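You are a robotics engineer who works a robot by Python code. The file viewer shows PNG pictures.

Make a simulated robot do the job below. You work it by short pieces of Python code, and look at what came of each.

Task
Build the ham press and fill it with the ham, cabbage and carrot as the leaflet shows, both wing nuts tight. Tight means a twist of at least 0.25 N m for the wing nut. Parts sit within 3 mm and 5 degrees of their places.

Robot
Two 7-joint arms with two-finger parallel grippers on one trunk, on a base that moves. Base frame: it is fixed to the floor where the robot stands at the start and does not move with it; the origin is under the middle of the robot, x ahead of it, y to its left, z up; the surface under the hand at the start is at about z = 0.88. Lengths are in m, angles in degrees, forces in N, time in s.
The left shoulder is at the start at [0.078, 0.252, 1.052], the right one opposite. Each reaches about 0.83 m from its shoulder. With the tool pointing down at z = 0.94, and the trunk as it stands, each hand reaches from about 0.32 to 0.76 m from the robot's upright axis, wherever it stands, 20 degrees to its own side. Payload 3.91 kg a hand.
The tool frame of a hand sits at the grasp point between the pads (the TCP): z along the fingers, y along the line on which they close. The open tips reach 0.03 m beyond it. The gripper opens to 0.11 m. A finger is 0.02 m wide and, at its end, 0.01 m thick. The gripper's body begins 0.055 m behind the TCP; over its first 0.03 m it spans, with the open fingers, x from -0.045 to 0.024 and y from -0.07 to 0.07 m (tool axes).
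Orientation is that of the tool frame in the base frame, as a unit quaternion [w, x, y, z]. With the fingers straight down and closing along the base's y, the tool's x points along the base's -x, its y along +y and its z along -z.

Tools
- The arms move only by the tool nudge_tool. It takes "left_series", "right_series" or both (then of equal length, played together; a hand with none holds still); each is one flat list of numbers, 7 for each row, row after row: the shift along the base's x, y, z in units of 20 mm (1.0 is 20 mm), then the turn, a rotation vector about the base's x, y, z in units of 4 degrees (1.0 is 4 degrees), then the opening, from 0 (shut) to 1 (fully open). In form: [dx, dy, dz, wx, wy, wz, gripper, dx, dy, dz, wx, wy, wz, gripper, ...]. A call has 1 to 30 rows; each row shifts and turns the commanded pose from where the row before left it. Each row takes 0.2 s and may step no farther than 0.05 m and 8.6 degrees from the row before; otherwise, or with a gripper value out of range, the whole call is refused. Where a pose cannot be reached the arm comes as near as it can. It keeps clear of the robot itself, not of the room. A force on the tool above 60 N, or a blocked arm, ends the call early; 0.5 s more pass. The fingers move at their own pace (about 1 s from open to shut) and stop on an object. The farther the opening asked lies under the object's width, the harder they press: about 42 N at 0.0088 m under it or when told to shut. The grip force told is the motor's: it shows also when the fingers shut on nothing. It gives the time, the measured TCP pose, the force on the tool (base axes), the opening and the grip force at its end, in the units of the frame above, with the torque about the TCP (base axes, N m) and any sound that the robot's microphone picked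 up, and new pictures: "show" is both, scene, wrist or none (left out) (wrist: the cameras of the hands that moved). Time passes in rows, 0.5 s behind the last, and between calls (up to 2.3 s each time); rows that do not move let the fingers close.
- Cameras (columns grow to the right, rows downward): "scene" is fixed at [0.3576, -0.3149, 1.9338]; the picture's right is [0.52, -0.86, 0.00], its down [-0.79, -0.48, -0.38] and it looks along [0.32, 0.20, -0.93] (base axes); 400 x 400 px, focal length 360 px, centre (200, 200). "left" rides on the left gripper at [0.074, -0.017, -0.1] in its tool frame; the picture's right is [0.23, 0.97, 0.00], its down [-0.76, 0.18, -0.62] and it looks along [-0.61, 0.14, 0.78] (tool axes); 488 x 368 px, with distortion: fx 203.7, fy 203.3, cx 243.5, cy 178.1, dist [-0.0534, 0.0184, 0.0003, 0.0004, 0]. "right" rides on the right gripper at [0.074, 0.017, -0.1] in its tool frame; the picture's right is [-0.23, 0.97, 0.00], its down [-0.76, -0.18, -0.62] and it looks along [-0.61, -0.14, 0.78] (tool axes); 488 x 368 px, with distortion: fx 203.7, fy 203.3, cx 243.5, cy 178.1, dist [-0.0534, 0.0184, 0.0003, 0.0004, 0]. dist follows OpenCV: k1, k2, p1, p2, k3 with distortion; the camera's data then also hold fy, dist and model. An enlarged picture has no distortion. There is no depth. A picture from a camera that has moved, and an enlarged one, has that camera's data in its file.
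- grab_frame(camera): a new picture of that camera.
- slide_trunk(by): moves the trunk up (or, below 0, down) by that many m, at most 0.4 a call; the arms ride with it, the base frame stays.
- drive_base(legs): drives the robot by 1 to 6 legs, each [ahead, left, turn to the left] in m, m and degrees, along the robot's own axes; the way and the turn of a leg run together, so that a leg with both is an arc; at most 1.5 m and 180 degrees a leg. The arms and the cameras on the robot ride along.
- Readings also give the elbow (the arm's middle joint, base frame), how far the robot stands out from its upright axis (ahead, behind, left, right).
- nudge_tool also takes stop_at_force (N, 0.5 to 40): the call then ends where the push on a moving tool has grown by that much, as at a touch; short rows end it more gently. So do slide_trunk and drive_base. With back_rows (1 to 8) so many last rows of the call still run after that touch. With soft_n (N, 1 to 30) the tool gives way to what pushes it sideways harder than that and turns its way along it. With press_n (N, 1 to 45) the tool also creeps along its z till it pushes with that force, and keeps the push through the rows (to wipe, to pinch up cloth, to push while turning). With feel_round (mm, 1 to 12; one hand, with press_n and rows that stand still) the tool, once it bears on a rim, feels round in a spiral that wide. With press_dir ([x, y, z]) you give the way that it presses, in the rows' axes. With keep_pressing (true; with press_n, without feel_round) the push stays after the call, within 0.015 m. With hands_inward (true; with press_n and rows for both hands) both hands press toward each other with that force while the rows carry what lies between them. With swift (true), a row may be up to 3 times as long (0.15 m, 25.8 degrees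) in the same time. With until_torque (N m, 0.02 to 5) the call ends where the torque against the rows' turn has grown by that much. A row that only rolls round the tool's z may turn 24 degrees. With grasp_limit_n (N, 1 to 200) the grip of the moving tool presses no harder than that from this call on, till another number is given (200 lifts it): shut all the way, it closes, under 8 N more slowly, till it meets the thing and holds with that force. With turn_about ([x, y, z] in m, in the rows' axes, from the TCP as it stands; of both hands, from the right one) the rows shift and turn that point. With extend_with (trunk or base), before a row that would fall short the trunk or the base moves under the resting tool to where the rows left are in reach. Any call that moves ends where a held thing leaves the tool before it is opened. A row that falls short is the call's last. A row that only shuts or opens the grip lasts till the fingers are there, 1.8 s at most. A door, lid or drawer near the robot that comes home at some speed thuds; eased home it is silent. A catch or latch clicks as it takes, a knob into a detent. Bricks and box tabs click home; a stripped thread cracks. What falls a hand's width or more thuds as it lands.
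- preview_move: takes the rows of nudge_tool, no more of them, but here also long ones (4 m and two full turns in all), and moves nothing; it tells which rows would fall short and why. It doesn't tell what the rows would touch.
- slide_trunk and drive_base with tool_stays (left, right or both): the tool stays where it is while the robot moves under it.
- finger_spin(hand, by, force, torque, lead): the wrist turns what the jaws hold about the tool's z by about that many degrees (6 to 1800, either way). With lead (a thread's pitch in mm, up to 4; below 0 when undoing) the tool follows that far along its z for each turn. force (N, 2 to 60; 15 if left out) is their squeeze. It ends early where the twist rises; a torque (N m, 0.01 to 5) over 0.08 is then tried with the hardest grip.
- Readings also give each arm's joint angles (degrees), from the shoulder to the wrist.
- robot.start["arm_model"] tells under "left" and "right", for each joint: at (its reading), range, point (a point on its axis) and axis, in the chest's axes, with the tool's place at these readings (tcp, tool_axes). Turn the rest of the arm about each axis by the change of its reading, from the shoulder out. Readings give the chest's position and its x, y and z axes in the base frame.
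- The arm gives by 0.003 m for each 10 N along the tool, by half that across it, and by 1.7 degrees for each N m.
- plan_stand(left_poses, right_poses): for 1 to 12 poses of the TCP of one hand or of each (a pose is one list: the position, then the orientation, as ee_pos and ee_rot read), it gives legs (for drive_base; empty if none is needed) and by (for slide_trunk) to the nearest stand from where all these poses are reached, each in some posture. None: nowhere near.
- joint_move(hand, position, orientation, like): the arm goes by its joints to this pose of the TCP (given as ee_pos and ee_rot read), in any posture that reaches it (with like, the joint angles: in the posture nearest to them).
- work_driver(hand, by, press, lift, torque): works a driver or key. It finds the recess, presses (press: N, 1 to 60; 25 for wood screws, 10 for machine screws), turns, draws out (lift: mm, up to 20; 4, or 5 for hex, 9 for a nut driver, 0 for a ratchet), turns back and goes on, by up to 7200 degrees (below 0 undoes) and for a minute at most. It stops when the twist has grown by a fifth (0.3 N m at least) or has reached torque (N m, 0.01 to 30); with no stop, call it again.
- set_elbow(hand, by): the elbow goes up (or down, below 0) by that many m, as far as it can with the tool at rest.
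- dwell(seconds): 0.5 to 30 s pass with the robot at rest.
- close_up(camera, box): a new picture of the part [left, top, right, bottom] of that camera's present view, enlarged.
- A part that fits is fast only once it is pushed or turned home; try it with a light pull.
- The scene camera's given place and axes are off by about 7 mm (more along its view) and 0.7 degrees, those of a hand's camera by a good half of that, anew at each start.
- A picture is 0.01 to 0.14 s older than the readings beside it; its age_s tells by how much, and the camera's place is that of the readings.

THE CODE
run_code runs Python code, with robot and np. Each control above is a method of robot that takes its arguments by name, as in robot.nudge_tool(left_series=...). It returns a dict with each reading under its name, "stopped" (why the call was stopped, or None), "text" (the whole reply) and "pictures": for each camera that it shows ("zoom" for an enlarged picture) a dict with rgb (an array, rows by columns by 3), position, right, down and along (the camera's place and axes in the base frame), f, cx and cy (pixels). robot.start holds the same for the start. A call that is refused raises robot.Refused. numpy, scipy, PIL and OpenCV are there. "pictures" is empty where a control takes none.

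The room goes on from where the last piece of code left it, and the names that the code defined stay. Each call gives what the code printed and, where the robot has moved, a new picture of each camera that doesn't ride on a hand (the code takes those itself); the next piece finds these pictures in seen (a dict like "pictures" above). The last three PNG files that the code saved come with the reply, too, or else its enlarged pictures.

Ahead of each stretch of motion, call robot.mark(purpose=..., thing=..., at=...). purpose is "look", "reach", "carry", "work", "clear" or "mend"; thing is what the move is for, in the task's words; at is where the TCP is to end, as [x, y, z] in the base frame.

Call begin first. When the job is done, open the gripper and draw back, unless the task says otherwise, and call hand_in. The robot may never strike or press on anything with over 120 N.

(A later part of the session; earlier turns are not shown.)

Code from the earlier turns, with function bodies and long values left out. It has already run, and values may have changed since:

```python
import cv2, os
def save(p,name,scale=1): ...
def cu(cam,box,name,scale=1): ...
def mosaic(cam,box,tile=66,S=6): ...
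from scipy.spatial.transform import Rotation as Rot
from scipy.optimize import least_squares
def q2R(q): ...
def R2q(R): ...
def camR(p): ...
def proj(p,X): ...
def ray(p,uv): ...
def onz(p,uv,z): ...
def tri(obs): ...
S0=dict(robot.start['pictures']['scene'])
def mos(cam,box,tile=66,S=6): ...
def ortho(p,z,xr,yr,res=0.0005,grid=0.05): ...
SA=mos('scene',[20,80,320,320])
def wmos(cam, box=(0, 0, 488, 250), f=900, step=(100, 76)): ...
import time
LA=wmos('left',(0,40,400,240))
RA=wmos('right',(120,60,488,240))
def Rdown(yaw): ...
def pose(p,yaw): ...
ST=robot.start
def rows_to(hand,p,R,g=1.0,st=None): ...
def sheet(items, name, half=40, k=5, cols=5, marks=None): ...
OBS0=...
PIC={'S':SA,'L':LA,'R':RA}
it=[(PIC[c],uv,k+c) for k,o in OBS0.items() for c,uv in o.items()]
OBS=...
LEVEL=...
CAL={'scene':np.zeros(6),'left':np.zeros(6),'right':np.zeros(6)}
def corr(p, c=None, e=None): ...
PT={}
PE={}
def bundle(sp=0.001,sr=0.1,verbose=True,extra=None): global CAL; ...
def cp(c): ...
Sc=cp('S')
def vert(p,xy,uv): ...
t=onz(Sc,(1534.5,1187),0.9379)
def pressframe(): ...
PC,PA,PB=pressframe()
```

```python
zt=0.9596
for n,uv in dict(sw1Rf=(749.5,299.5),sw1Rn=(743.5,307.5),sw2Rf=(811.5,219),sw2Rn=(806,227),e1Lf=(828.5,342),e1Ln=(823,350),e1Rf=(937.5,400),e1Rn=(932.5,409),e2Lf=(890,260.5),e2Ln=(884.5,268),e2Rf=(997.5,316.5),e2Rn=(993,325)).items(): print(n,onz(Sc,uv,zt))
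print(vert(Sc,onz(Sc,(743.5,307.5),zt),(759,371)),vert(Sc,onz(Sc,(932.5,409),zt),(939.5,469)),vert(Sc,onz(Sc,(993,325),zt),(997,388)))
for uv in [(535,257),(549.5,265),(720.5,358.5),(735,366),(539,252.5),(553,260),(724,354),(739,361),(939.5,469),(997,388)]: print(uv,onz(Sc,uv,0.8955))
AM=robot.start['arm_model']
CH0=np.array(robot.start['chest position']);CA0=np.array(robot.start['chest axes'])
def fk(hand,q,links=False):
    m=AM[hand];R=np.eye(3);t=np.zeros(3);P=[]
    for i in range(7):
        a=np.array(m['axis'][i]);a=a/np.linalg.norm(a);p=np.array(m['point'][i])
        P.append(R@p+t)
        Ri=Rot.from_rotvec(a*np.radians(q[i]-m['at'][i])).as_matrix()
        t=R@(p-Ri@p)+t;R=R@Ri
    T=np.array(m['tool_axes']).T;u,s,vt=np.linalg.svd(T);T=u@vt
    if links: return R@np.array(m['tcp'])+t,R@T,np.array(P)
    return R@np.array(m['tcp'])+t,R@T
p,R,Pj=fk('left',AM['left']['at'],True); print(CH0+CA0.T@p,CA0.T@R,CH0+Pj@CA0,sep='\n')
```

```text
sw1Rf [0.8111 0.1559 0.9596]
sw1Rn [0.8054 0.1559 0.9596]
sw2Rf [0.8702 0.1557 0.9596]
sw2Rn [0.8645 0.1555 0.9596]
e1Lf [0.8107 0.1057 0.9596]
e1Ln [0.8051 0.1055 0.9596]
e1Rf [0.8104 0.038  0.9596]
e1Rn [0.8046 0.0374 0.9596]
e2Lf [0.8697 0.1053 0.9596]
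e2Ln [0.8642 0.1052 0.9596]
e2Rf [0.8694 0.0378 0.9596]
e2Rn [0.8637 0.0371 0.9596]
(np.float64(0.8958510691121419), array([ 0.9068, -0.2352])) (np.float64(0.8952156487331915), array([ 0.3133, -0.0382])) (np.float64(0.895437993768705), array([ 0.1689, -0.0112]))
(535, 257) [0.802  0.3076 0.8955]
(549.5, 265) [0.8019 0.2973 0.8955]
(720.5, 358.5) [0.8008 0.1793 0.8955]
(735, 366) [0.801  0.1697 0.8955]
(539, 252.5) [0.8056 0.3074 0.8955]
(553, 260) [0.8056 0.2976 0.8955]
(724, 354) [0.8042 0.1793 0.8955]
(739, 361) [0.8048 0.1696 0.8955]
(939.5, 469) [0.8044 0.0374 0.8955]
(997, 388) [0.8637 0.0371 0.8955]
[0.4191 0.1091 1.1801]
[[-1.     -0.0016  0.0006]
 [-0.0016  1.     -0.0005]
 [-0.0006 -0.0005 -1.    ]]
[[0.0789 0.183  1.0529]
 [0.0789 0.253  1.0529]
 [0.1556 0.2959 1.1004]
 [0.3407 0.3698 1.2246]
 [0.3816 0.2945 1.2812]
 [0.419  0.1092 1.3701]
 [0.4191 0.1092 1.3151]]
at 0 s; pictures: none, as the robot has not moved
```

```python
far=[pose([0.869,0.239,0.975],-90),pose([0.869,0.239,1.06],-90),pose([0.868,-0.055,0.93],-85),pose([0.57,0.315,0.93],0)]
press=[pose([0.668,-0.416,1.07],-59),pose([0.611,-0.323,0.945],-59),pose([0.555,-0.23,1.07],-59),pose([0.668,-0.416,1.02],31)]
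print('all left',robot.plan_stand(left_poses=far+press)['text'])
print('far left',robot.plan_stand(left_poses=far)['text'])
print('far left, press right',robot.plan_stand(left_poses=far,right_poses=press)['text'])
print('press left',robot.plan_stand(left_poses=press)['text'])
print('press both',robot.plan_stand(left_poses=press,right_poses=press)['text'])
for x in (0.72,0.75,0.78,0.8,0.82,0.85): print(x,robot.plan_stand(left_poses=[pose([x,0.0,0.975],-90)],right_poses=[pose([x,-0.5,0.975],-90)])['text'])
print(robot.start['text'])
save(robot.grab_frame(camera='scene')['pictures']['scene'],'a.png',3)
```

```text
all left legs: [[0.075, -0.075, 0.0], [0.0, 0.0, -60.0]]
by: 0.1
far left legs: [[0.075, 0.075, 0.0], [0.0, 0.0, -60.0]]
by: 0.1
far left, press right legs: None
by: None
press left legs: [[0.075, -0.15, 0.0], [0.0, 0.0, -60.0]]
by: 0.0
press both legs: None
by: None
0.72 legs: [[0.075, -0.225, 0.0]]
by: 0.0
0.75 legs: [[0.075, -0.225, 0.0]]
by: 0.0
0.78 legs: None
by: None
0.8 legs: None
by: None
0.82 legs: None
by: None
0.85 legs: None
by: None
clock: 0.0
left_ee_pos: [0.4189, 0.1071, 1.1801]
left_ee_rot: [0.0, -0.001, 1.0, 0.0]
left_wrist_force: [0.5, 0.0, 0.2]
left_moment: [0.03, 0.01, 0.0]
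left_gripper_width: 0.11
left_grasp_force: 0.1
left_joint angles: [154.6, 25.4, -74.5, 92.3, 123.0, -115.2, 78.6]
left_elbow: [0.3389, 0.3691, 1.2274]
right_ee_pos: [0.3888, -0.1863, 1.2102]
right_ee_rot: [-0.001, -0.001, 1.0, 0.0]
right_wrist_force: [0.8, -0.8, 0.3]
right_moment: [-0.02, 0.01, -0.02]
right_gripper_width: 0.1098
right_grasp_force: 0.1
right_joint angles: [167.2, 37.7, -84.8, 96.4, -48.1, 115.2, -109.8]
right_elbow: [0.2785, -0.4316, 1.2511]
trunk travel left (down, up): [-0.315, 0.2]
robot x, y, heading: [-0.0015, 0.0039, 0.1]
stands out: [0.464, 0.313, 0.441, 0.501]
chest position: [0.0621, 0.001, 1.0637]
chest axes: [[0.8403, 0.0, -0.5421], [0.0, 1.0, 0.0], [0.5421, 0.0, 0.8403]]
at 0 s; pictures: scene, a.png
```

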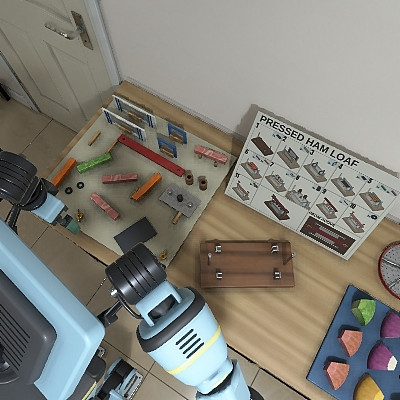

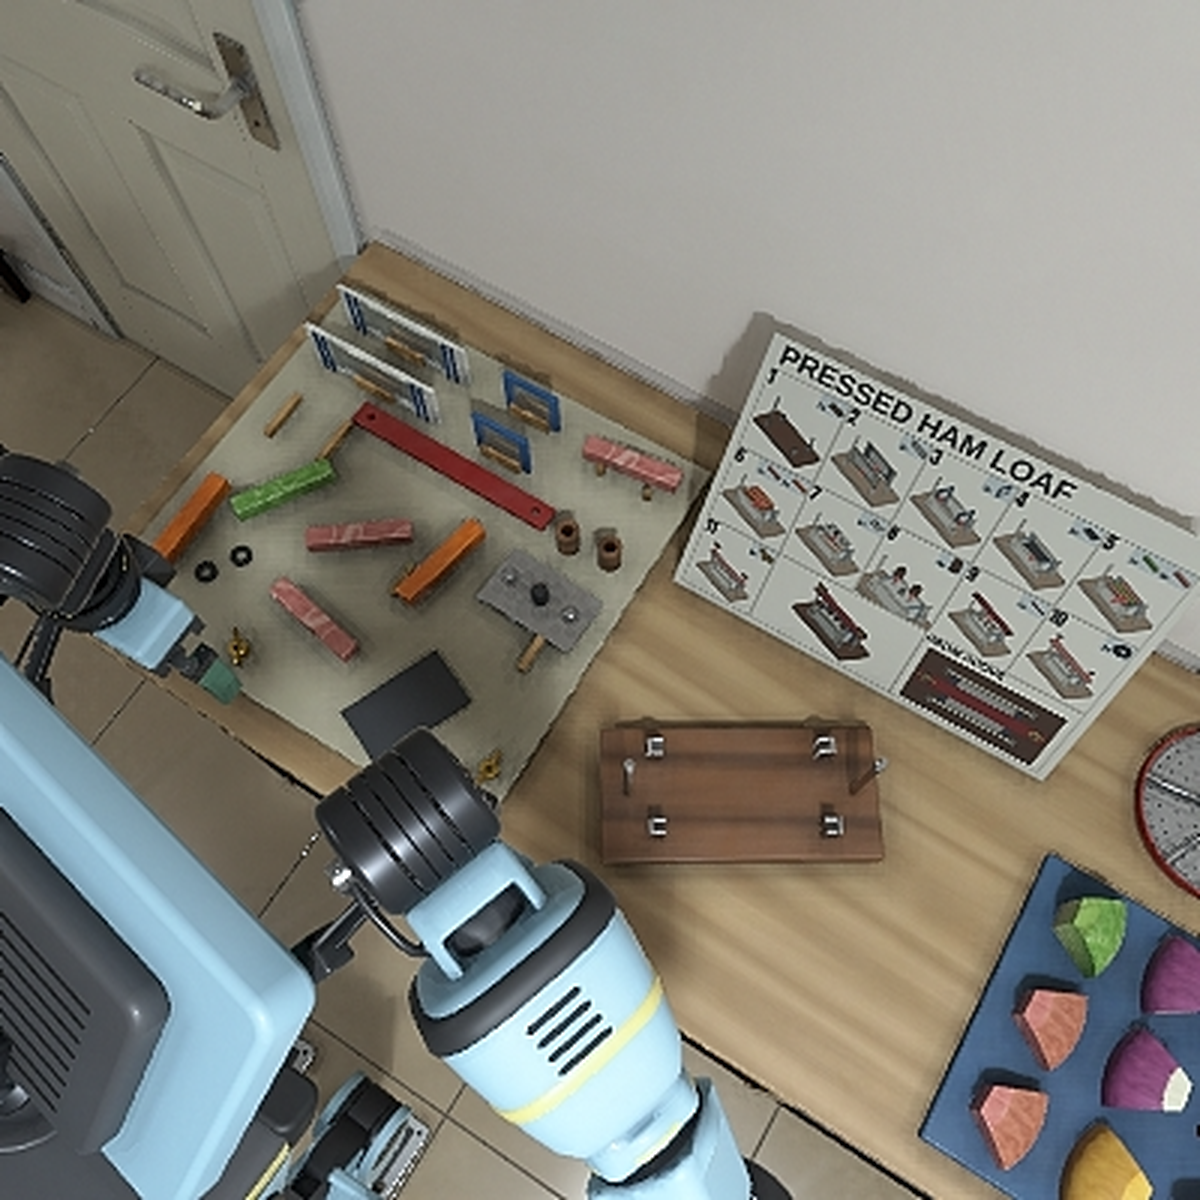

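```python
for uv in [(635,2),(1000,205),(1290,368)]: print('back edge',onz(Sc,uv,0.89))
for uv in [(1432,185),(1228,680)]: print('leaflet',onz(Sc,uv,0.89),onz(Sc,uv,1.05),onz(Sc,uv,1.1))
print('front edge',onz(Sc,(200,905),0.89))
p=cu('scene',[70,320,170,400],'a.png',2)
S0c=corr(dict(S0,cam='scene'))
for uv in [(140,383),(128,358),(120,398)]: print(uv,onz(S0c,uv,0.15),onz(S0c,uv,0.25))
near=[pose([0.52,0.0,0.915],-24),pose([0.482,0.182,0.92],45),pose([0.507,-0.104,0.92],0)]
print('all+near',robot.plan_stand(left_poses=far+press+near)['text'])
print('ham+press+near',robot.plan_stand(left_poses=far[2:]+press+near)['text'])
for z in (0.9,1.0,1.1,1.2):
    for x in (0.76,0.78,0.8): print(z,x,robot.plan_stand(left_poses=[pose([x,0.252,z],-90)],right_poses=[pose([x,-0.252,z],-90)])['text'].replace('\n',' '))
```

```text
back edge [0.9825 0.3667 0.89  ]
back edge [0.9708 0.1012 0.89  ]
back edge [ 0.9613 -0.095   0.89  ]
leaflet [ 1.1111 -0.1068  0.89  ] [ 0.9956 -0.1391  1.05  ] [ 0.9595 -0.1492  1.1   ]
leaflet [ 0.7781 -0.158   0.89  ] [ 0.7134 -0.1825  1.05  ] [ 0.6932 -0.1901  1.1   ]
front edge [0.4047 0.2272 0.89  ]
(140, 383) [ 0.0872 -0.1702  0.15  ] [ 0.1021 -0.1784  0.25  ]
(128, 358) [ 0.1434 -0.0659  0.15  ] [ 0.1552 -0.08    0.25  ]
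(120, 398) [-0.0062 -0.1282  0.15  ] [ 0.014  -0.1388  0.25  ]
all+near legs: None
by: None
ham+press+near legs: [[0.075, -0.3, 0.0], [0.0, 0.0, -30.0]]
by: -0.1
0.9 0.76 legs: [[0.075, 0.0, 0.0]] by: -0.1
0.9 0.78 legs: None by: None
0.9 0.8 legs: None by: None
1.0 0.76 legs: None by: None
1.0 0.78 legs: None by: None
1.0 0.8 legs: None by: None
1.1 0.76 legs: None by: None
1.1 0.78 legs: None by: None
1.1 0.8 legs: None by: None
1.2 0.76 legs: None by: None
1.2 0.78 legs: None by: None
1.2 0.8 legs: None by: None
at 0 s; pictures: scene, a.png
```

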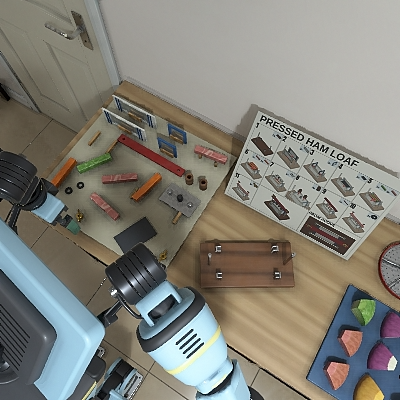

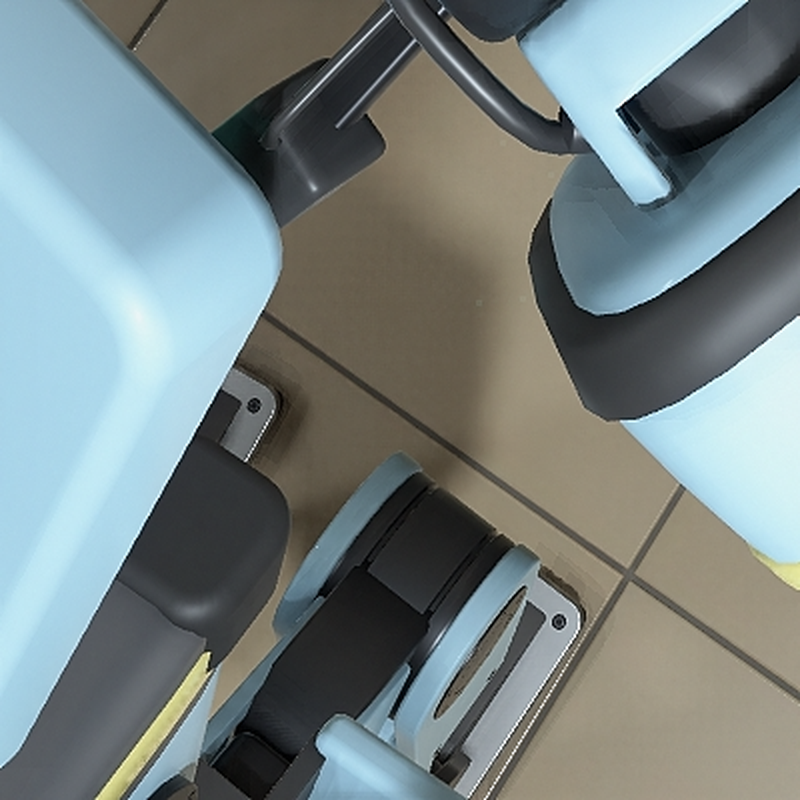

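```python
import re
def emu(stand,poses,hand='left'):
    bx,by,h,dz=stand; Rz=Rot.from_euler('z',-h,degrees=True).as_matrix()
    p0=np.array(ST[hand+'_ee_pos']); y0=0.0; rows=[]
    for p,yaw in poses:
        p=Rz@(np.array(p)-[bx,by,dz]); yaw=yaw-h
        rows+=list((p-p0)/0.02)+[0,0,(yaw-y0)/4,1.0]; p0=p;y0=yaw
    return robot.preview_move(**{hand+'_series':rows})['text']
A=-58.9
seqs={
'sw1':[([0.808,0.24,1.06],-90),([0.808,0.24,0.965],-90),([0.808,0.24,1.06],-90),([0.64,-0.3,1.13],A),([0.64,-0.3,0.98],A)],
'sw2':[([0.868,0.24,1.04],90),([0.868,0.24,0.965],90),([0.868,0.24,1.04],90),([0.58,-0.34,1.13],A),([0.58,-0.34,0.98],A)],
'ew':[([0.867,0.07,1.04],90),([0.867,0.07,0.965],90),([0.867,0.07,1.04],90),([0.645,-0.38,1.13],A+90),([0.645,-0.38,0.98],A+90)],
'liner':[([0.52,0.0,1.05],-24),([0.52,0.0,0.915],-24),([0.52,0.0,1.05],-24),([0.6,-0.3,1.1],A)],
'hamfar':[([0.867,-0.055,1.0],-85),([0.867,-0.055,0.92],-85)],
'carrot':[([0.57,0.315,1.0],0),([0.57,0.315,0.92],0)],
'nuts':[([0.482,0.182,1.0],45),([0.482,0.182,0.92],45),([0.507,-0.104,1.0],0),([0.507,-0.104,0.92],0),([0.668,-0.416,1.09],A),([0.555,-0.23,1.09],A)]}
for stand in [(0.06,-0.02,-60,0.0),(0.06,-0.02,-60,0.1),(0.02,-0.1,-60,0.1),(0.07,-0.17,-35,0.05)]:
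    print('==',stand)
    for k,s in seqs.items(): print(k,emu(stand,s)[:230])
```

```text
== (0.06, -0.02, -60, 0.0)
sw1 left hand would fall short: row 1, 2, 3, 4 (row 1: joint 1, 6 at its end (1 is at the shoulder); short by 0.52 m and 21.0 degrees; another posture of the arm reaches the last pose; with extend_with the robot looks for a place from
sw2 left hand would fall short: row 1, 2, 3, 4 (row 1: joint 1, 6 at its end (1 is at the shoulder); short by 0.553 m and 107.0 degrees; another posture of the arm reaches the last pose; with extend_with the robot looks for a place fr
ew left hand would fall short: row 1, 2, 3, 4 (row 1: joint 1, 6 at its end (1 is at the shoulder); short by 0.409 m and 93.0 degrees; another posture of the arm reaches the last pose; with extend_with the robot looks for a place fro
liner left hand would fall short: row 1, 2, 3 (row 1: joint 1, 6 at its end (1 is at the shoulder); short by 0.094 m and 8.0 degrees; another posture of the arm reaches the last pose; with extend_with the robot looks for a place from wh
hamfar every row is in reach
carrot left hand would fall short: row 1, 2 (row 1: the arm would meet the robot's body; short by 0.667 m and 57.0 degrees; another posture of the arm reaches the last pose; with extend_with the robot looks for a place from which the row
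nuts left hand would fall short: row 1, 2, 3, 4 (row 1: the arm would meet the robot's body; short by 0.511 m and 97.0 degrees; another posture of the arm reaches the last pose; with extend_with the robot looks for a place from which t
== (0.06, -0.02, -60, 0.1)
sw1 left hand would fall short: row 1, 2, 3, 4 (row 1: joint 1, 6 at its end (1 is at the shoulder); short by 0.489 m and 20.0 degrees; another posture of the arm reaches the last pose; with extend_with the robot looks for a place fro
sw2 left hand would fall short: row 1, 2, 3, 4 (row 1: joint 1, 6 at its end (1 is at the shoulder); short by 0.523 m and 98.0 degrees; another posture of the arm reaches the last pose; with extend_with the robot looks for a place fro
ew left hand would fall short: row 1 (row 1: joint 1, 6 at its end (1 is at the shoulder); short by 0.334 m and 73.0 degrees; another posture of the arm reaches the last pose; with extend_with the robot looks for a place from which t
liner left hand would fall short: row 1, 2, 3, 4 (row 1: joint 4 at its end (1 is at the shoulder); short by 0.124 m and 10.0 degrees; another posture of the arm reaches the last pose; with extend_with the robot looks for a place from w
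hamfar every row is in reach
carrot left hand would fall short: row 1, 2 (row 1: the arm would meet the robot's body; short by 0.685 m and 56.0 degrees; another posture of the arm reaches the last pose; with extend_with the robot looks for a place from which the row
nuts left hand would fall short: row 1, 2, 3, 4, 5 (row 1: the arm would meet the robot's body; short by 0.512 m and 91.0 degrees; another posture of the arm reaches the last pose; with extend_with the robot looks for a place from whic
== (0.02, -0.1, -60, 0.1)
sw1 left hand would fall short: row 1, 2, 3, 4 (row 1: joint 1, 6 at its end (1 is at the shoulder); short by 0.587 m and 21.0 degrees; another posture of the arm reaches the last pose; with extend_with the robot looks for a place fro
sw2 left hand would fall short: row 1, 2, 3, 4 (row 1: joint 1, 6 at its end (1 is at the shoulder); short by 0.622 m and 106.0 degrees; another posture of the arm reaches the last pose; with extend_with the robot looks for a place fr
ew left hand would fall short: row 1, 2, 3, 4 (row 1: joint 1, 6 at its end (1 is at the shoulder); short by 0.466 m and 91.0 degrees; another posture of the arm reaches the last pose; with extend_with the robot looks for a place fro
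liner left hand would fall short: row 1, 2, 3 (row 1: joint 4, 6 at its end (1 is at the shoulder); short by 0.16 m and 11.0 degrees; another posture of the arm reaches the last pose; with extend_with the robot looks for a place from wh
hamfar every row is in reach
carrot left hand would fall short: row 1, 2 (row 1: the arm would meet the robot's body; short by 0.773 m and 56.0 degrees; another posture of the arm reaches the last pose; with extend_with the robot looks for a place from which the row
nuts left hand would fall short: row 1, 2, 3, 4, 5 (row 1: the arm would meet the robot's body; short by 0.613 m and 96.0 degrees; another posture of the arm reaches the last pose; with extend_with the robot looks for a place from whic
== (0.07, -0.17, -35, 0.05)
sw1 left hand would fall short: row 1, 2, 3, 4 (row 1: joint 1, 6 at its end (1 is at the shoulder); short by 0.376 m and 31.0 degrees; another posture of the arm reaches the last pose; with extend_with the robot looks for a place fro
sw2 left hand would fall short: row 1, 2, 3 (row 1: joint 1, 6 at its end (1 is at the shoulder); short by 0.334 m and 58.0 degrees; another posture of the arm reaches the last pose; with extend_with the robot looks for a place from w
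ew every row is in reach
liner left hand would fall short: row 2, 3 (row 2: joint 4 at its end (1 is at the shoulder); short by 0.079 m and 0.0 degrees; another posture of the arm reaches the last pose; with extend_with the robot looks for a place from which th
hamfar every row is in reach
carrot left hand would fall short: row 1, 2 (row 1: joint 1, 6 at its end (1 is at the shoulder); short by 0.398 m and 20.0 degrees; another posture of the arm reaches the last pose; with extend_with the robot looks for a place from whic
nuts left hand would fall short: row 1, 2, 3, 4 (row 1: joint 1, 6 at its end (1 is at the shoulder); short by 0.228 m and 33.0 degrees; another posture of the arm reaches the last pose; with extend_with the robot looks for a place fro
at 0 s; pictures: scene
```

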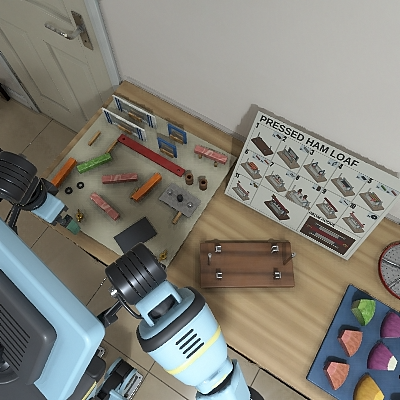

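```python
def rodr(a,t):
    K=np.array([[0,-a[2],a[1]],[a[2],0,-a[0]],[-a[1],a[0],0]]); return np.eye(3)+np.sin(t)*K+(1-np.cos(t))*K@K
m=AM['left']; AX=[np.array(a)/np.linalg.norm(a) for a in m['axis']]; PO=[np.array(p) for p in m['point']]; Q0=np.array(m['at']); RNG=np.array(m['range'])
T0=np.array(m['tool_axes']).T;u,s,vt=np.linalg.svd(T0);T0=u@vt; TC0=np.array(m['tcp'])
def fkl(q):
    R=np.eye(3);t=np.zeros(3);P=[];Aa=[]
    for i in range(7):
        P.append(R@PO[i]+t);Aa.append(R@AX[i]); Ri=rodr(AX[i],np.radians(q[i]-Q0[i])); t=R@(PO[i]-Ri@PO[i])+t;R=R@Ri
    return R@TC0+t,R@T0,np.array(P),np.array(Aa)
def chest(stand,ch=None,ca=None):
    bx,by,h,dz=stand; Rz=Rot.from_euler('z',h,degrees=True).as_matrix()
    ch=CH0 if ch is None else ch; ca=CA0 if ca is None else ca
    return Rz@(ch*[1,0,1])+[bx,by,dz],Rz@ca.T
def ik(C,p,R,sw,q0):
    c,Rc=C; pc=Rc.T@(np.array(p)-c); Rt=Rc.T@R; up=Rc.T@np.array([0,0,1.])
    def f(q):
        pp,RR,P,_=fkl(q); d=P[5]-P[1]; d/=np.linalg.norm(d); u=up-d*(up@d);u/=np.linalg.norm(u); l=np.cross(u,d)
        e=P[3]-P[1]; a=np.arctan2(e@l,e@u)
        return np.r_[(pp-pc)*10,Rot.from_matrix(RR@Rt.T).as_rotvec(),((a-np.radians(sw)+np.pi)%(2*np.pi)-np.pi)]
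    s=least_squares(f,q0,method='lm',max_nfev=300); return s.x,np.abs(s.fun).max()
def margin(q): return np.minimum(q-RNG[:,0],RNG[:,1]-q)
def scan(stand,p,yaw,ch=None,ca=None,sws=range(-60,121,15)):
    C=chest(stand,ch,ca);out=[]
    for sw in sws:
        best=None
        for q0 in ([130,40,-70,60,100,-90,0],[40,100,30,60,100,-90,0],[100,50,-20,60,-80,90,0]):
            q,e=ik(C,p,Rdown(yaw),sw,np.array(q0,float))
            q=(q+180)%360-180
            if e<1e-3:
                mg=margin(q)[:6].min()
                if best is None or mg>best[0]: best=(mg,q)
        out.append((sw,best))
    return out
keys={'sw2':([0.868,0.24,0.975],90),'sw2up':([0.868,0.24,1.03],90),'ew2':([0.867,0.07,0.975],90),'rod2':([0.668,-0.416,1.08],A),'box':([0.61,-0.32,0.94],A),'mid':([0.65,-0.05,1.1],A),'liner':([0.52,0,0.915],-24),'carrot':([0.57,0.315,0.92],0),'nutL':([0.482,0.182,0.92],45),'nutR':([0.507,-0.104,0.92],0),'ham':([0.867,-0.055,0.92],-85)}
t=time.time()
for stand in [(0.06,-0.02,-60,0.1),(0.075,-0.07,-42,0.1)]:
    print('==',stand)
    for k,(p,yaw) in keys.items():
        o=scan(stand,p,yaw)
        print(k.ljust(7),' '.join('%d:%s'%(sw,'x' if b is None else '%d(j%d)'%(b[0],margin(b[1])[:6].argmin()+1)) for sw,b in o))
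print(time.time()-t)
```

```text
== (0.06, -0.02, -60, 0.1)
sw2     -60:19(j2) -45:20(j2) -30:17(j5) -15:23(j2) 0:26(j2) 15:28(j2) 30:31(j2) 45:33(j2) 60:35(j2) 75:31(j6) 90:23(j6) 105:16(j6) 120:9(j6)
sw2up   -60:17(j2) -45:17(j2) -30:15(j5) -15:0(j5) 0:21(j2) 15:23(j2) 30:26(j2) 45:29(j2) 60:32(j2) 75:26(j6) 90:19(j6) 105:11(j6) 120:4(j6)
ew2     -60:26(j1) -45:16(j1) -30:3(j2) -15:7(j2) 0:13(j2) 15:19(j2) 30:25(j2) 45:31(j2) 60:38(j2) 75:33(j6) 90:24(j6) 105:14(j6) 120:5(j6)
rod2    -60:5(j2) -45:9(j2) -30:-1(j3) -15:-14(j3) 0:-27(j2) 15:-19(j2) 30:-10(j3) 45:3(j3) 60:18(j1) 75:22(j6) 90:15(j6) 105:7(j6) 120:0(j6)
box     -60:-7(j2) -45:0(j2) -30:-5(j3) -15:-16(j3) 0:-26(j2) 15:-15(j2) 30:-4(j2) 45:5(j2) 60:10(j3) 75:31(j1) 90:26(j6) 105:15(j6) 120:3(j6)
mid     -60:7(j2) -45:-3(j1) -30:-109(j1) -15:-98(j1) 0:-24(j2) 15:-15(j2) 30:-5(j2) 45:5(j2) 60:16(j2) 75:23(j4) 90:15(j6) 105:2(j6) 120:-10(j6)
liner   -60:-8(j4) -45:-8(j4) -30:-8(j4) -15:-8(j1) 0:-15(j5) 15:-8(j4) 30:-8(j4) 45:-8(j4) 60:-8(j4) 75:-8(j4) 90:-8(j4) 105:-8(j4) 120:-8(j4)
carrot  -60:19(j2) -45:17(j2) -30:14(j2) -15:9(j2) 0:5(j2) 15:0(j2) 30:-4(j2) 45:-8(j2) 60:-12(j2) 75:-15(j2) 90:12(j1) 105:14(j6) 120:2(j6)
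nutL    -60:-6(j4) -45:-6(j4) -30:-6(j4) -15:-6(j4) 0:-6(j4) 15:-6(j4) 30:-8(j2) 45:-12(j2) 60:-14(j1) 75:-6(j4) 90:-6(j4) 105:-25(j2) 120:-6(j4)
nutR    -60:-10(j2) -45:-3(j4) -30:-3(j4) -15:-7(j3) 0:-20(j2) 15:-107(j1) 30:-103(j1) 45:-99(j1) 60:-96(j1) 75:-3(j4) 90:-3(j4) 105:-3(j4) 120:-3(j4)
ham     -60:33(j3) -45:24(j3) -30:15(j3) -15:3(j5) 0:9(j2) 15:16(j2) 30:24(j2) 45:32(j2) 60:41(j2) 75:37(j6) 90:28(j6) 105:19(j6) 120:11(j6)
== (0.075, -0.07, -42, 0.1)
sw2     -60:29(j1) -45:22(j1) -30:14(j1) -15:11(j2) 0:16(j2) 15:0(j5) 30:27(j2) 45:34(j2) 60:38(j6) 75:-110(j1) 90:23(j6) 105:16(j6) 120:9(j6)
sw2up   -60:24(j1) -45:16(j1) -30:5(j2) -15:8(j2) 0:13(j2) 15:0(j5) 30:15(j5) 45:30(j5) 60:32(j6) 75:26(j6) 90:19(j6) 105:12(j6) 120:5(j6)
ew2     -60:30(j1) -45:22(j1) -30:14(j3) -15:1(j5) 0:1(j2) 15:1(j5) 30:16(j2) 45:24(j2) 60:32(j2) 75:15(j3) 90:23(j6) 105:15(j6) 120:7(j6)
rod2    -60:-5(j2) -45:-1(j2) -30:-10(j3) -15:-24(j3) 0:-27(j3) 15:-13(j3) 30:0(j3) 45:14(j3) 60:26(j6) 75:20(j6) 90:14(j6) 105:9(j6) 120:3(j6)
box     -60:-21(j2) -45:-13(j2) -30:-16(j3) -15:-28(j3) 0:-26(j3) 15:-16(j3) 30:-4(j3) 45:8(j3) 60:22(j3) 75:37(j1) 90:26(j6) 105:15(j6) 120:5(j6)
mid     -60:-6(j2) -45:-6(j1) -30:-107(j1) -15:-100(j1) 0:-27(j2) 15:-15(j2) 30:-3(j2) 45:8(j2) 60:-88(j1) 75:27(j6) 90:15(j6) 105:2(j6) 120:-10(j6)
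liner   -60:-8(j2) -45:-4(j4) -30:-4(j4) -15:-6(j3) 0:-112(j1) 15:-6(j2) 30:-4(j4) 45:-4(j4) 60:-91(j1) 75:-4(j4) 90:-4(j4) 105:-4(j4) 120:-4(j4)
carrot  -60:-1(j2) -45:7(j1) -30:3(j2) -15:4(j2) 0:-15(j5) 15:7(j2) 30:8(j2) 45:8(j2) 60:7(j2) 75:6(j2) 90:4(j2) 105:2(j2) 120:1(j6)
nutL    -60:-7(j4) -45:-7(j4) -30:-7(j4) -15:-7(j4) 0:-7(j4) 15:-7(j4) 30:-7(j4) 45:-7(j4) 60:-7(j4) 75:-7(j4) 90:-7(j4) 105:-7(j4) 120:-7(j4)
nutR    -60:-27(j2) -45:-15(j2) -30:-17(j3) -15:-24(j3) 0:-30(j3) 15:-17(j2) 30:-21(j3) 45:-13(j3) 60:2(j4) 75:2(j4) 90:2(j4) 105:2(j4) 120:-1(j6)
ham     -60:26(j2) -45:16(j3) -30:4(j3) -15:-7(j3) 0:-15(j5) 15:-31(j3) 30:8(j2) 45:-5(j3) 60:13(j3) 75:35(j3) 90:28(j6) 105:20(j6) 120:13(j6)
54.523290157318115
at 0 s; pictures: none, as the robot has not moved
```

```python
robot.mark(purpose='reach',thing='side wall',at=[0.808,0.24,0.97])
r=robot.slide_trunk(by=0.13,tool_stays='both'); print(r['text']); ST=r
```

```text
clock: 2.7
left_ee_pos: [0.418, 0.1082, 1.179]
left_ee_rot: [-0.001, -0.001, 1.0, 0.0]
left_wrist_force: [0.6, -0.8, 0.3]
left_moment: [0.0, 0.01, 0.01]
left_gripper_width: 0.11
left_grasp_force: 0.1
left_joint angles: [132.7, 30.5, -84.3, 105.4, 112.7, -100.6, 78.0]
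left_elbow: [0.3294, 0.3938, 1.2998]
right_ee_pos: [0.3914, -0.1844, 1.209]
right_ee_rot: [-0.002, -0.001, 1.0, 0.0]
right_wrist_force: [0.5, -1.1, -0.4]
right_moment: [0.0, -0.04, 0.01]
right_gripper_width: 0.1098
right_grasp_force: 0.0
right_joint angles: [146.7, 43.6, -94.5, 112.2, -58.5, 98.7, -110.0]
right_elbow: [0.2634, -0.4572, 1.3387]
trunk travel left (down, up): [-0.445, 0.07]
robot x, y, heading: [-0.0015, 0.0039, 0.1]
stands out: [0.464, 0.28, 0.458, 0.525]
chest position: [0.0314, 0.0012, 1.1948]
chest axes: [[0.932, 0.0, -0.3625], [0.0, 1.0, 0.0], [0.3625, 0.0, 0.932]]
at 3 s; pictures: scene
```

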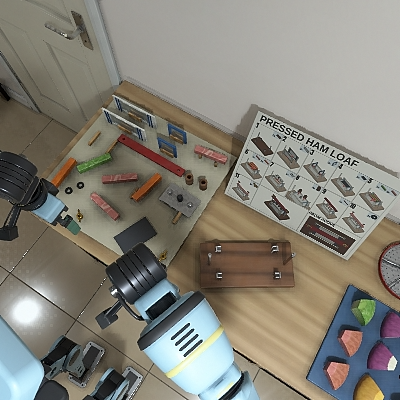

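```python
CH1=np.array(ST['chest position']);CA1=np.array(ST['chest axes'])
print('all left',robot.plan_stand(left_poses=far+press)['text'])
for x in (0.72,0.76,0.8,0.85): print(x,robot.plan_stand(left_poses=[pose([x,0.252,1.0],-90)],right_poses=[pose([x,-0.252,1.0],-90)])['text'].replace('\n',' '))
S0c=corr(dict(S0,cam='scene'))
for uv in [(105,350),(143,376),(88,341),(128,366)]: print(uv,onz(S0c,uv,0.03))
def stand_for(sh,h):
    o=Rot.from_euler('z',h,degrees=True).apply([0.05,0.252,0]); return (sh[0]-o[0],sh[1]-o[1],h,0)
seqA=[([0.70,0.2,1.1],-70),([0.808,0.24,1.04],-90),([0.808,0.24,0.965],-90),([0.808,0.24,1.06],-90),([0.70,-0.05,1.12],-75),([0.64,-0.3,1.12],A),([0.64,-0.3,0.98],A),([0.64,-0.3,1.08],A),([0.72,-0.05,1.1],20),([0.868,0.24,1.04],90),([0.868,0.24,0.965],90),([0.868,0.24,1.04],90),([0.7,-0.05,1.12],20),([0.58,-0.34,1.13],A),([0.58,-0.34,0.98],A)]
for sh,h in [((0.30,0.07),-45),((0.30,0.07),-55),((0.31,0.07),-50),((0.30,0.07),-35)]:
    s=stand_for(sh,h); print(np.round(s,3),emu(s,seqA[:12])[:400])
```

```text
all left legs: [[0.075, -0.075, 0.0], [0.0, 0.0, -60.0]]
by: 0.0
0.72 legs: [[0.075, 0.0, 0.0]] by: -0.1
0.76 legs: None by: None
0.8 legs: None by: None
0.85 legs: None by: None
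(105, 350) [0.1011 0.0682 0.03  ]
(143, 376) [ 0.1012 -0.1556  0.03  ]
(88, 341) [0.0913 0.1645 0.03  ]
(128, 366) [ 0.1002 -0.0692  0.03  ]
[  0.086  -0.073 -45.      0.   ] every row is in reach
[  0.065  -0.034 -55.      0.   ] every row is in reach
[  0.085  -0.054 -50.      0.   ] every row is in reach
[  0.115  -0.108 -35.      0.   ] every row is in reach
at 3 s; pictures: scene
```

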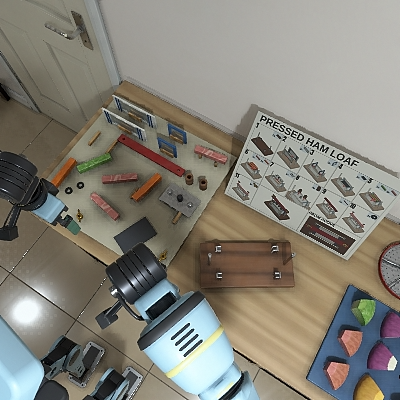

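```python
pre=[([0.62,-0.2,1.12],A),([0.61,-0.32,1.08],A)]
S2={
'sw2':[([0.72,0.1,1.1],20),([0.868,0.24,1.04],90),([0.868,0.24,0.965],90),([0.868,0.24,1.04],90),([0.7,-0.05,1.12],20),([0.58,-0.34,1.13],A),([0.58,-0.34,0.98],A)],
'ew':[([0.72,0.0,1.1],20),([0.867,0.07,1.04],90),([0.867,0.07,0.965],90),([0.867,0.07,1.04],90),([0.645,-0.38,1.13],A+90),([0.645,-0.38,0.98],A+90),([0.577,-0.267,1.1],A+90),([0.577,-0.267,0.98],A+90)],
'liner':pre+[([0.57,-0.1,1.08],-30),([0.545,-0.01,1.0],-24),([0.545,-0.01,0.915],-24),([0.545,-0.01,1.0],-24),([0.6,-0.3,1.1],A)],
'ham1':pre+[([0.6,-0.05,1.08],-70),([0.545,0.135,1.0],-100),([0.545,0.135,0.92],-100),([0.545,0.135,1.0],-100),([0.6,-0.05,1.08],-70),([0.61,-0.32,1.08],A),([0.61,-0.32,0.94],A)],
'hamfar':pre+[([0.867,-0.055,1.0],-85),([0.867,-0.055,0.92],-85)],
'carrot':pre+[([0.63,0.0,1.08],-30),([0.57,0.315,1.0],0),([0.57,0.315,0.92],0),([0.57,0.315,1.0],0),([0.63,0.0,1.08],-30)]+pre,
'wash':pre+[([0.63,0.0,1.08],-30),([0.532,0.267,1.0],0),([0.532,0.267,0.915],0),([0.532,0.267,1.0],0),([0.63,0.0,1.08],-30),([0.668,-0.416,1.09],A)],
'nutL':pre+[([0.6,0.0,1.08],-30),([0.482,0.182,1.0],45),([0.482,0.182,0.92],45),([0.482,0.182,1.0],45),([0.6,0.0,1.08],-30),([0.668,-0.416,1.09],A)],
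'nutR':pre+[([0.507,-0.104,1.0],0),([0.507,-0.104,0.92],0),([0.507,-0.104,1.0],0),([0.555,-0.23,1.09],A)]}
for sh,h in [((0.295,0.06),-50),((0.295,0.06),-60)]:
    s=stand_for(sh,h); print('==',np.round(s,3))
    for k,q in S2.items(): print(k,emu(s,q)[:200])
```

```text
== [  0.07   -0.064 -50.      0.   ]
sw2 every row is in reach
ew every row is in reach
liner every row is in reach
ham1 every row is in reach
hamfar every row is in reach
carrot left hand would fall short: row 4, 5, 6 (row 4: joint 2, 6 at its end (1 is at the shoulder); short by 0.017 m and 1.0 degrees; another posture of the arm reaches the last pose; with extend_with the r
wash left hand would fall short: row 4, 5, 6 (row 4: joint 2 at its end (1 is at the shoulder); short by 0.036 m and 4.0 degrees; another posture of the arm reaches the last pose; with extend_with the robo
nutL left hand would fall short: row 4, 5, 6, 7 (row 4: joint 4 at its end (1 is at the shoulder); short by 0.121 m and 39.0 degrees; another posture of the arm reaches the last pose; with extend_with the 
nutR every row is in reach
== [  0.052  -0.023 -60.      0.   ]
sw2 every row is in reach
ew every row is in reach
liner every row is in reach
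ham1 every row is in reach
hamfar every row is in reach
carrot left hand would fall short: row 4, 5, 6, 7 (row 4: joint 2, 6 at its end (1 is at the shoulder); short by 0.099 m and 9.0 degrees; another posture of the arm reaches the last pose; with extend_with th
wash left hand would fall short: row 4, 5, 6, 7 (row 4: joint 2, 6 at its end (1 is at the shoulder); short by 0.088 m and 9.0 degrees; another posture of the arm reaches the last pose; with extend_with th
nutL left hand would fall short: row 4, 5, 6, 7 (row 4: joint 4 at its end (1 is at the shoulder); short by 0.121 m and 39.0 degrees; another posture of the arm reaches the last pose; with extend_with the 
nutR every row is in reach
at 3 s; pictures: scene
```

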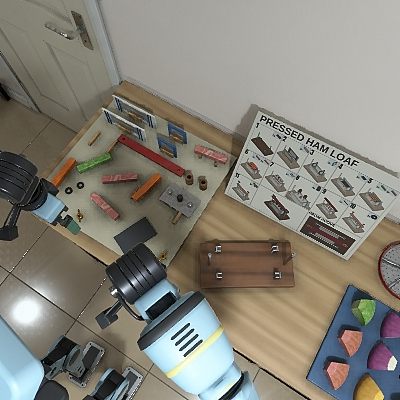

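```python
S2['sw1']=seqA[:8]
for sh,h in [((0.297,0.06),-42),((0.297,0.06),-36)]:
    s=stand_for(sh,h); print('==',np.round(s,3))
    for k,q in S2.items(): print(k,emu(s,q)[:200])
```

```text
== [  0.091  -0.094 -42.      0.   ]
sw2 every row is in reach
ew every row is in reach
liner every row is in reach
ham1 every row is in reach
hamfar every row is in reach
carrot every row is in reach
wash every row is in reach
nutL left hand would fall short: row 4, 5, 6, 7 (row 4: joint 4 at its end (1 is at the shoulder); short by 0.126 m and 40.0 degrees; another posture of the arm reaches the last pose; with extend_with the 
nutR every row is in reach
sw1 every row is in reach
== [  0.108  -0.114 -36.      0.   ]
sw2 every row is in reach
ew every row is in reach
liner every row is in reach
ham1 every row is in reach
hamfar every row is in reach
carrot every row is in reach
wash every row is in reach
nutL left hand would fall short: row 4, 5, 6, 7 (row 4: joint 4 at its end (1 is at the shoulder); short by 0.124 m and 40.0 degrees; another posture of the arm reaches the last pose; with extend_with the 
nutR every row is in reach
sw1 every row is in reach
at 3 s; pictures: scene
```

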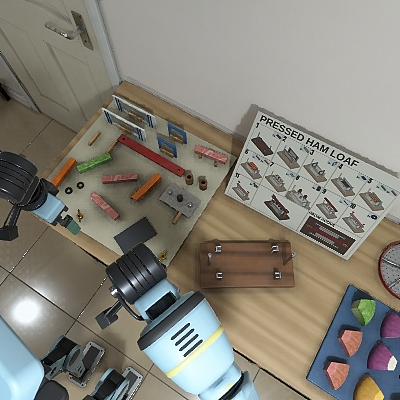

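```python
def leg_for(dx,dy,th):
    t=np.radians(th)
    if abs(t)<1e-6: return [dx,dy,0.]
    V=np.array([[np.sin(t),-(1-np.cos(t))],[1-np.cos(t),np.sin(t)]])/t
    v=np.linalg.solve(V,[dx,dy]); return [float(v[0]),float(v[1]),float(th)]
leg=leg_for(0.093,-0.096,-42); print(leg)
r=robot.drive_base(legs=[leg],stop_at_force=None) if False else robot.drive_base(legs=[leg])
print(r['text']); ST=r
PIC['L1']=wmos('left',(60,20,440,240)); save(PIC['L1'],'a.png')
PIC['S1']=mos('scene',[20,80,320,320]); PIC['S1']['cam']='scene'; save(PIC['S1'],'b.png')
```

```text
[0.12398363376354798, -0.05757596078554926, -42.0]
clock: 5.1
left_ee_pos: [0.4795, -0.2885, 1.1796]
left_ee_rot: [0.001, 0.352, 0.936, 0.0]
left_wrist_force: [0.2, 0.5, 1.2]
left_moment: [-0.01, 0.0, -0.01]
left_gripper_width: 0.11
left_grasp_force: 0.1
left_joint angles: [132.8, 30.5, -84.2, 105.3, 112.7, -100.7, 78.0]
left_elbow: [0.601, -0.0148, 1.301]
right_ee_pos: [0.2641, -0.4894, 1.2099]
right_ee_rot: [0.0, 0.354, 0.935, -0.001]
right_wrist_force: [-0.2, 0.7, 0.2]
right_moment: [-0.02, -0.05, -0.02]
right_gripper_width: 0.1098
right_grasp_force: 0.0
right_joint angles: [146.7, 43.6, -94.4, 112.2, -58.5, 98.8, -110.0]
right_elbow: [-0.0141, -0.6145, 1.3383]
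trunk travel left (down, up): [-0.446, 0.068]
robot x, y, heading: [0.0935, -0.0949, -41.2]
stands out: [0.463, 0.28, 0.459, 0.525]
chest position: [0.1165, -0.1143, 1.1951]
chest axes: [[0.6995, -0.6163, -0.3617], [0.661, 0.7504, -0.0004], [0.2717, -0.2388, 0.9323]]
at 5 s; pictures: scene, a.png, b.png
```

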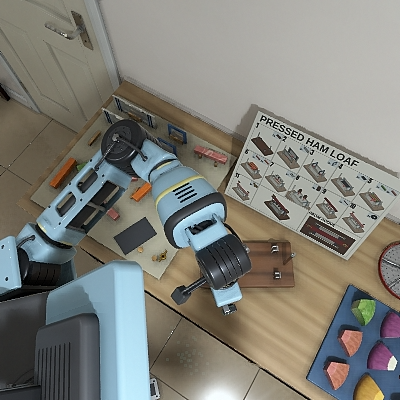

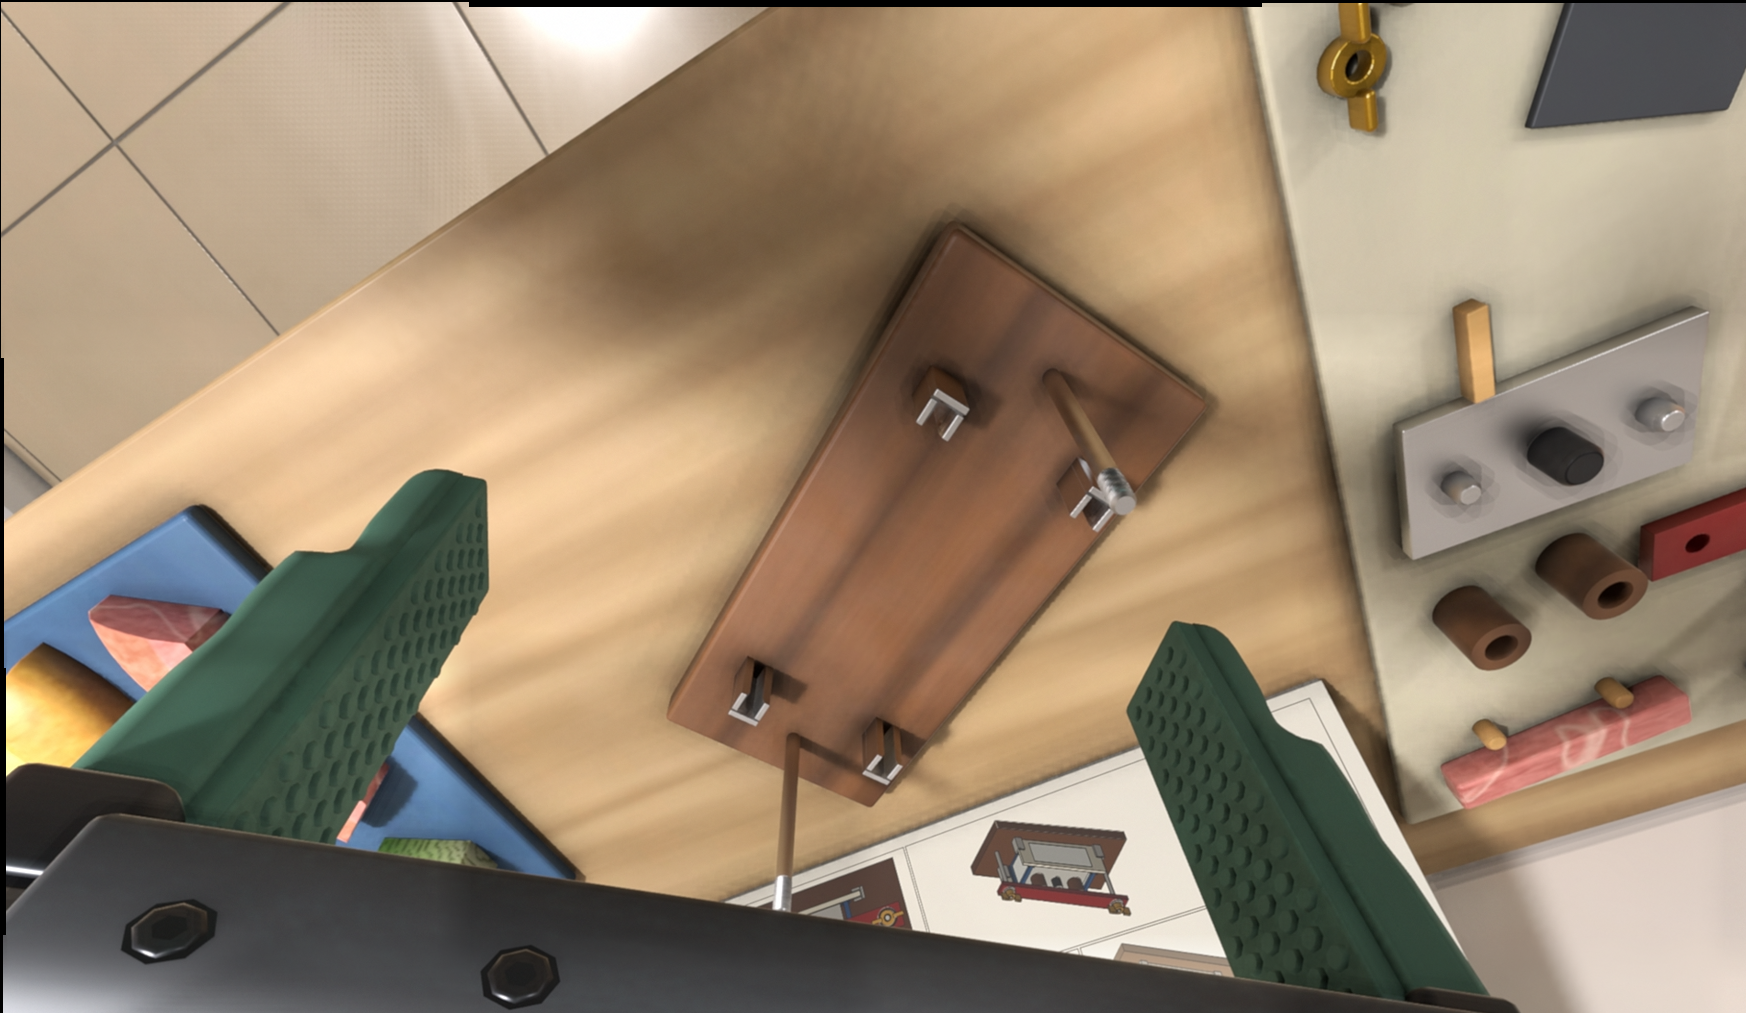

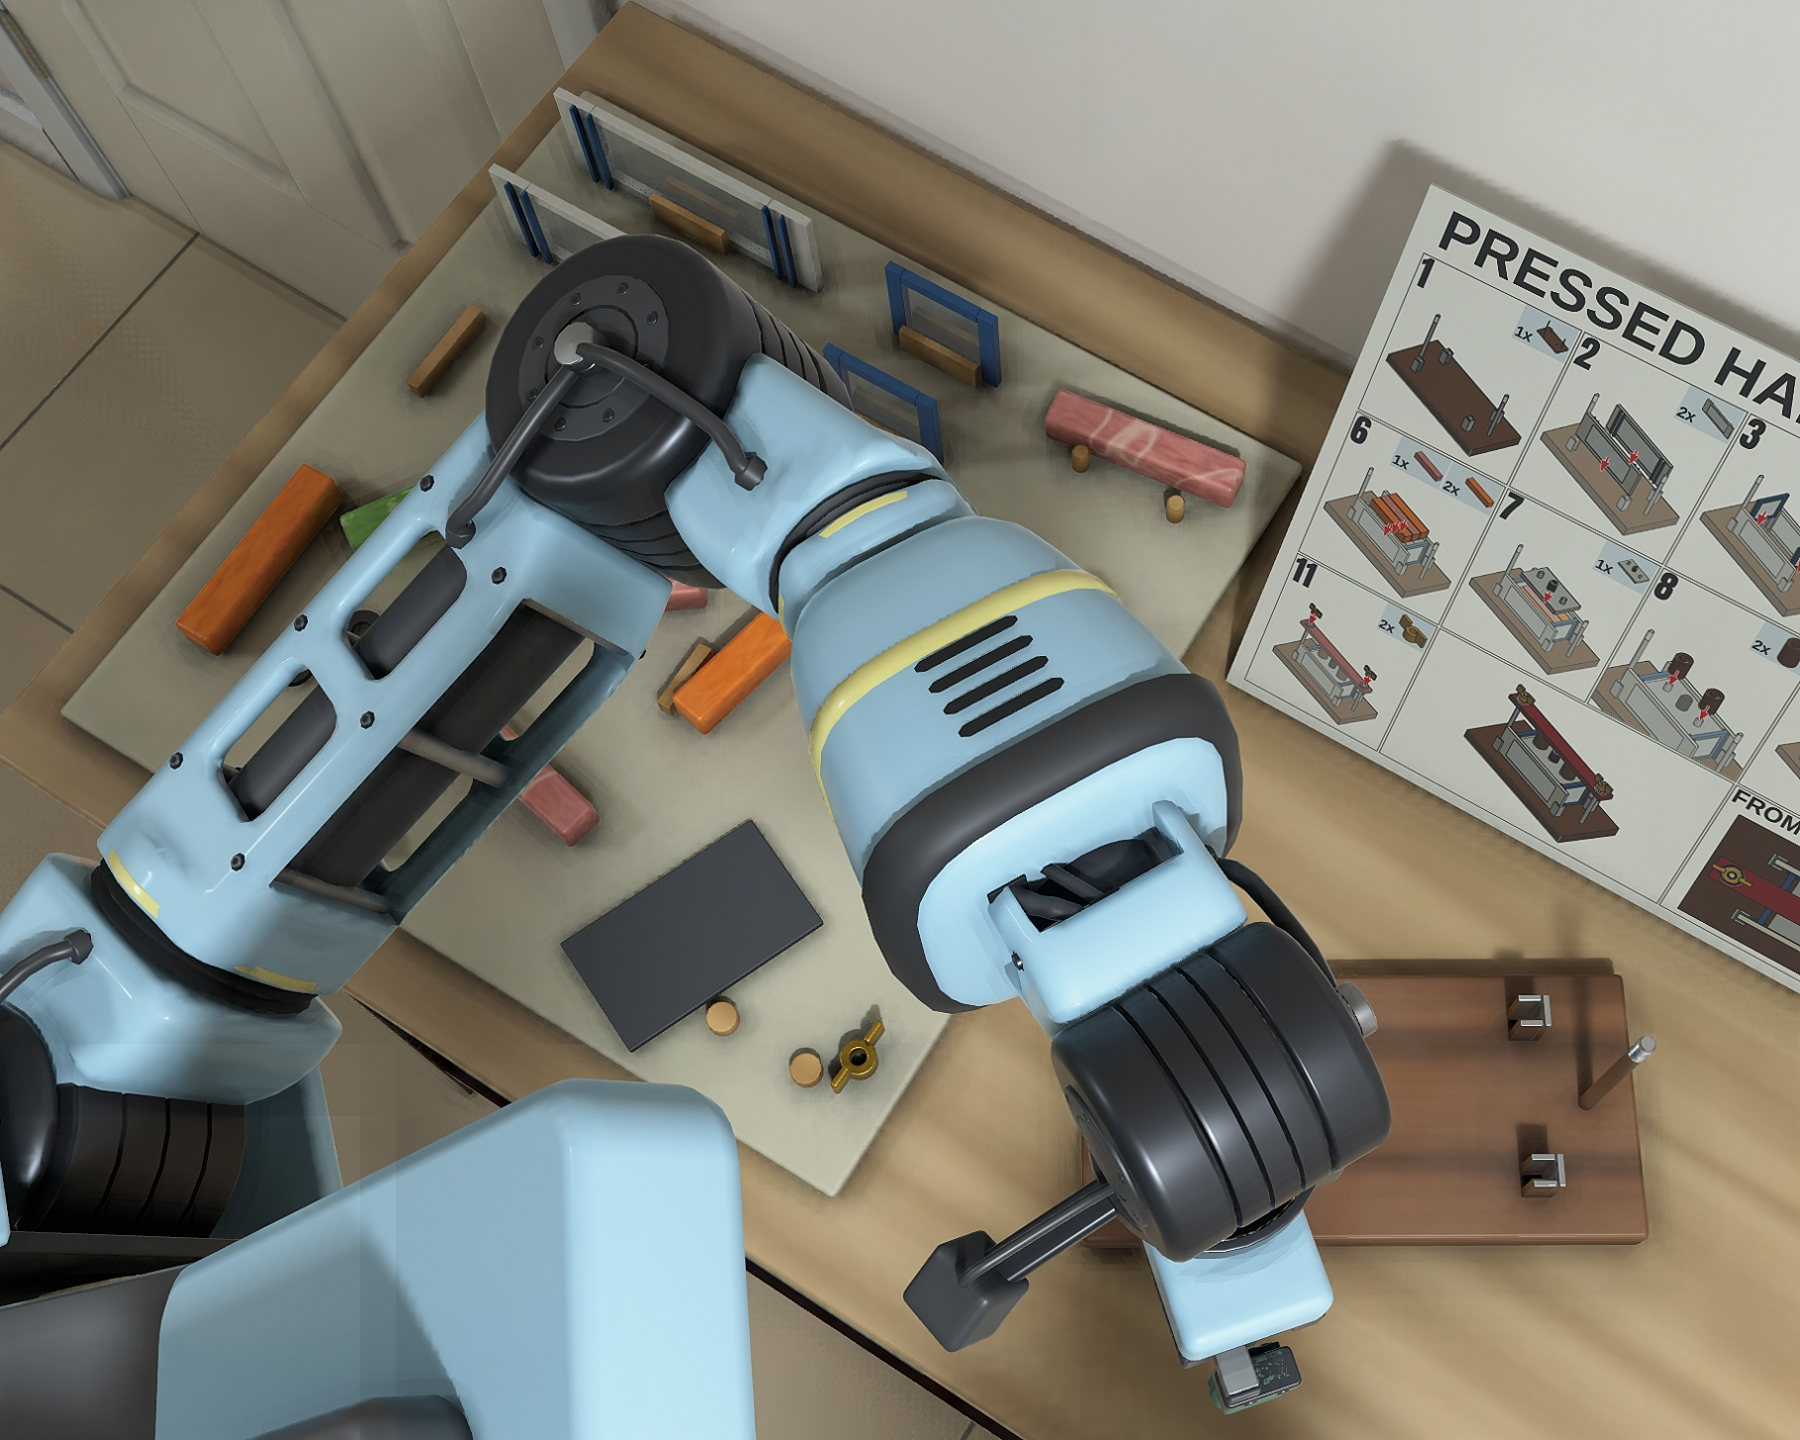

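```python
def patch(p,X,half=0.008,res=0.0002):
    g=np.arange(-half,half+1e-9,res); U,V=np.meshgrid(g,g)
    uv=proj(p,np.stack([X[0]+U.ravel(),X[1]+V.ravel(),np.full(U.size,X[2])],1)).astype(np.float32)
    return cv2.remap(np.asarray(p['rgb']),uv[:,0].reshape(U.shape)-.5,uv[:,1].reshape(U.shape)-.5,cv2.INTER_CUBIC)
def predict(c,names=None):
    p=cp(c);H,W=p['rgb'].shape[:2];o={}
    for n in (names or PT):
        if (PT[n]-p['position'])@p['along']<0.02: continue
        uv=proj(p,PT[n])[0]
        if 8<uv[0]<W-8 and 8<uv[1]<H-8: o[n]=uv
    return o
o=predict('L1',['nutR','linB','pinL','pinR','knob','barR','rod1t','s1n','s2e','s3e','s4e'])
print({k:np.round(v,1).tolist() for k,v in o.items()})
sheet([(PIC['L1'],uv,n) for n,uv in o.items()],'a.png',half=36,k=6,cols=4)
```

```text
{'nutR': [1373.5, 70.8], 'pinL': [1685.2, 425.5], 'pinR': [1482.2, 498.8], 'knob': [1594.7, 473.2], 'barR': [1707.2, 546.6], 'rod1t': [1142.2, 510.2], 's1n': [1092.9, 509.6], 's2e': [965.2, 405.4], 's3e': [886.6, 779.5], 's4e': [754.2, 719.5]}
at 5 s; pictures: a.png
```

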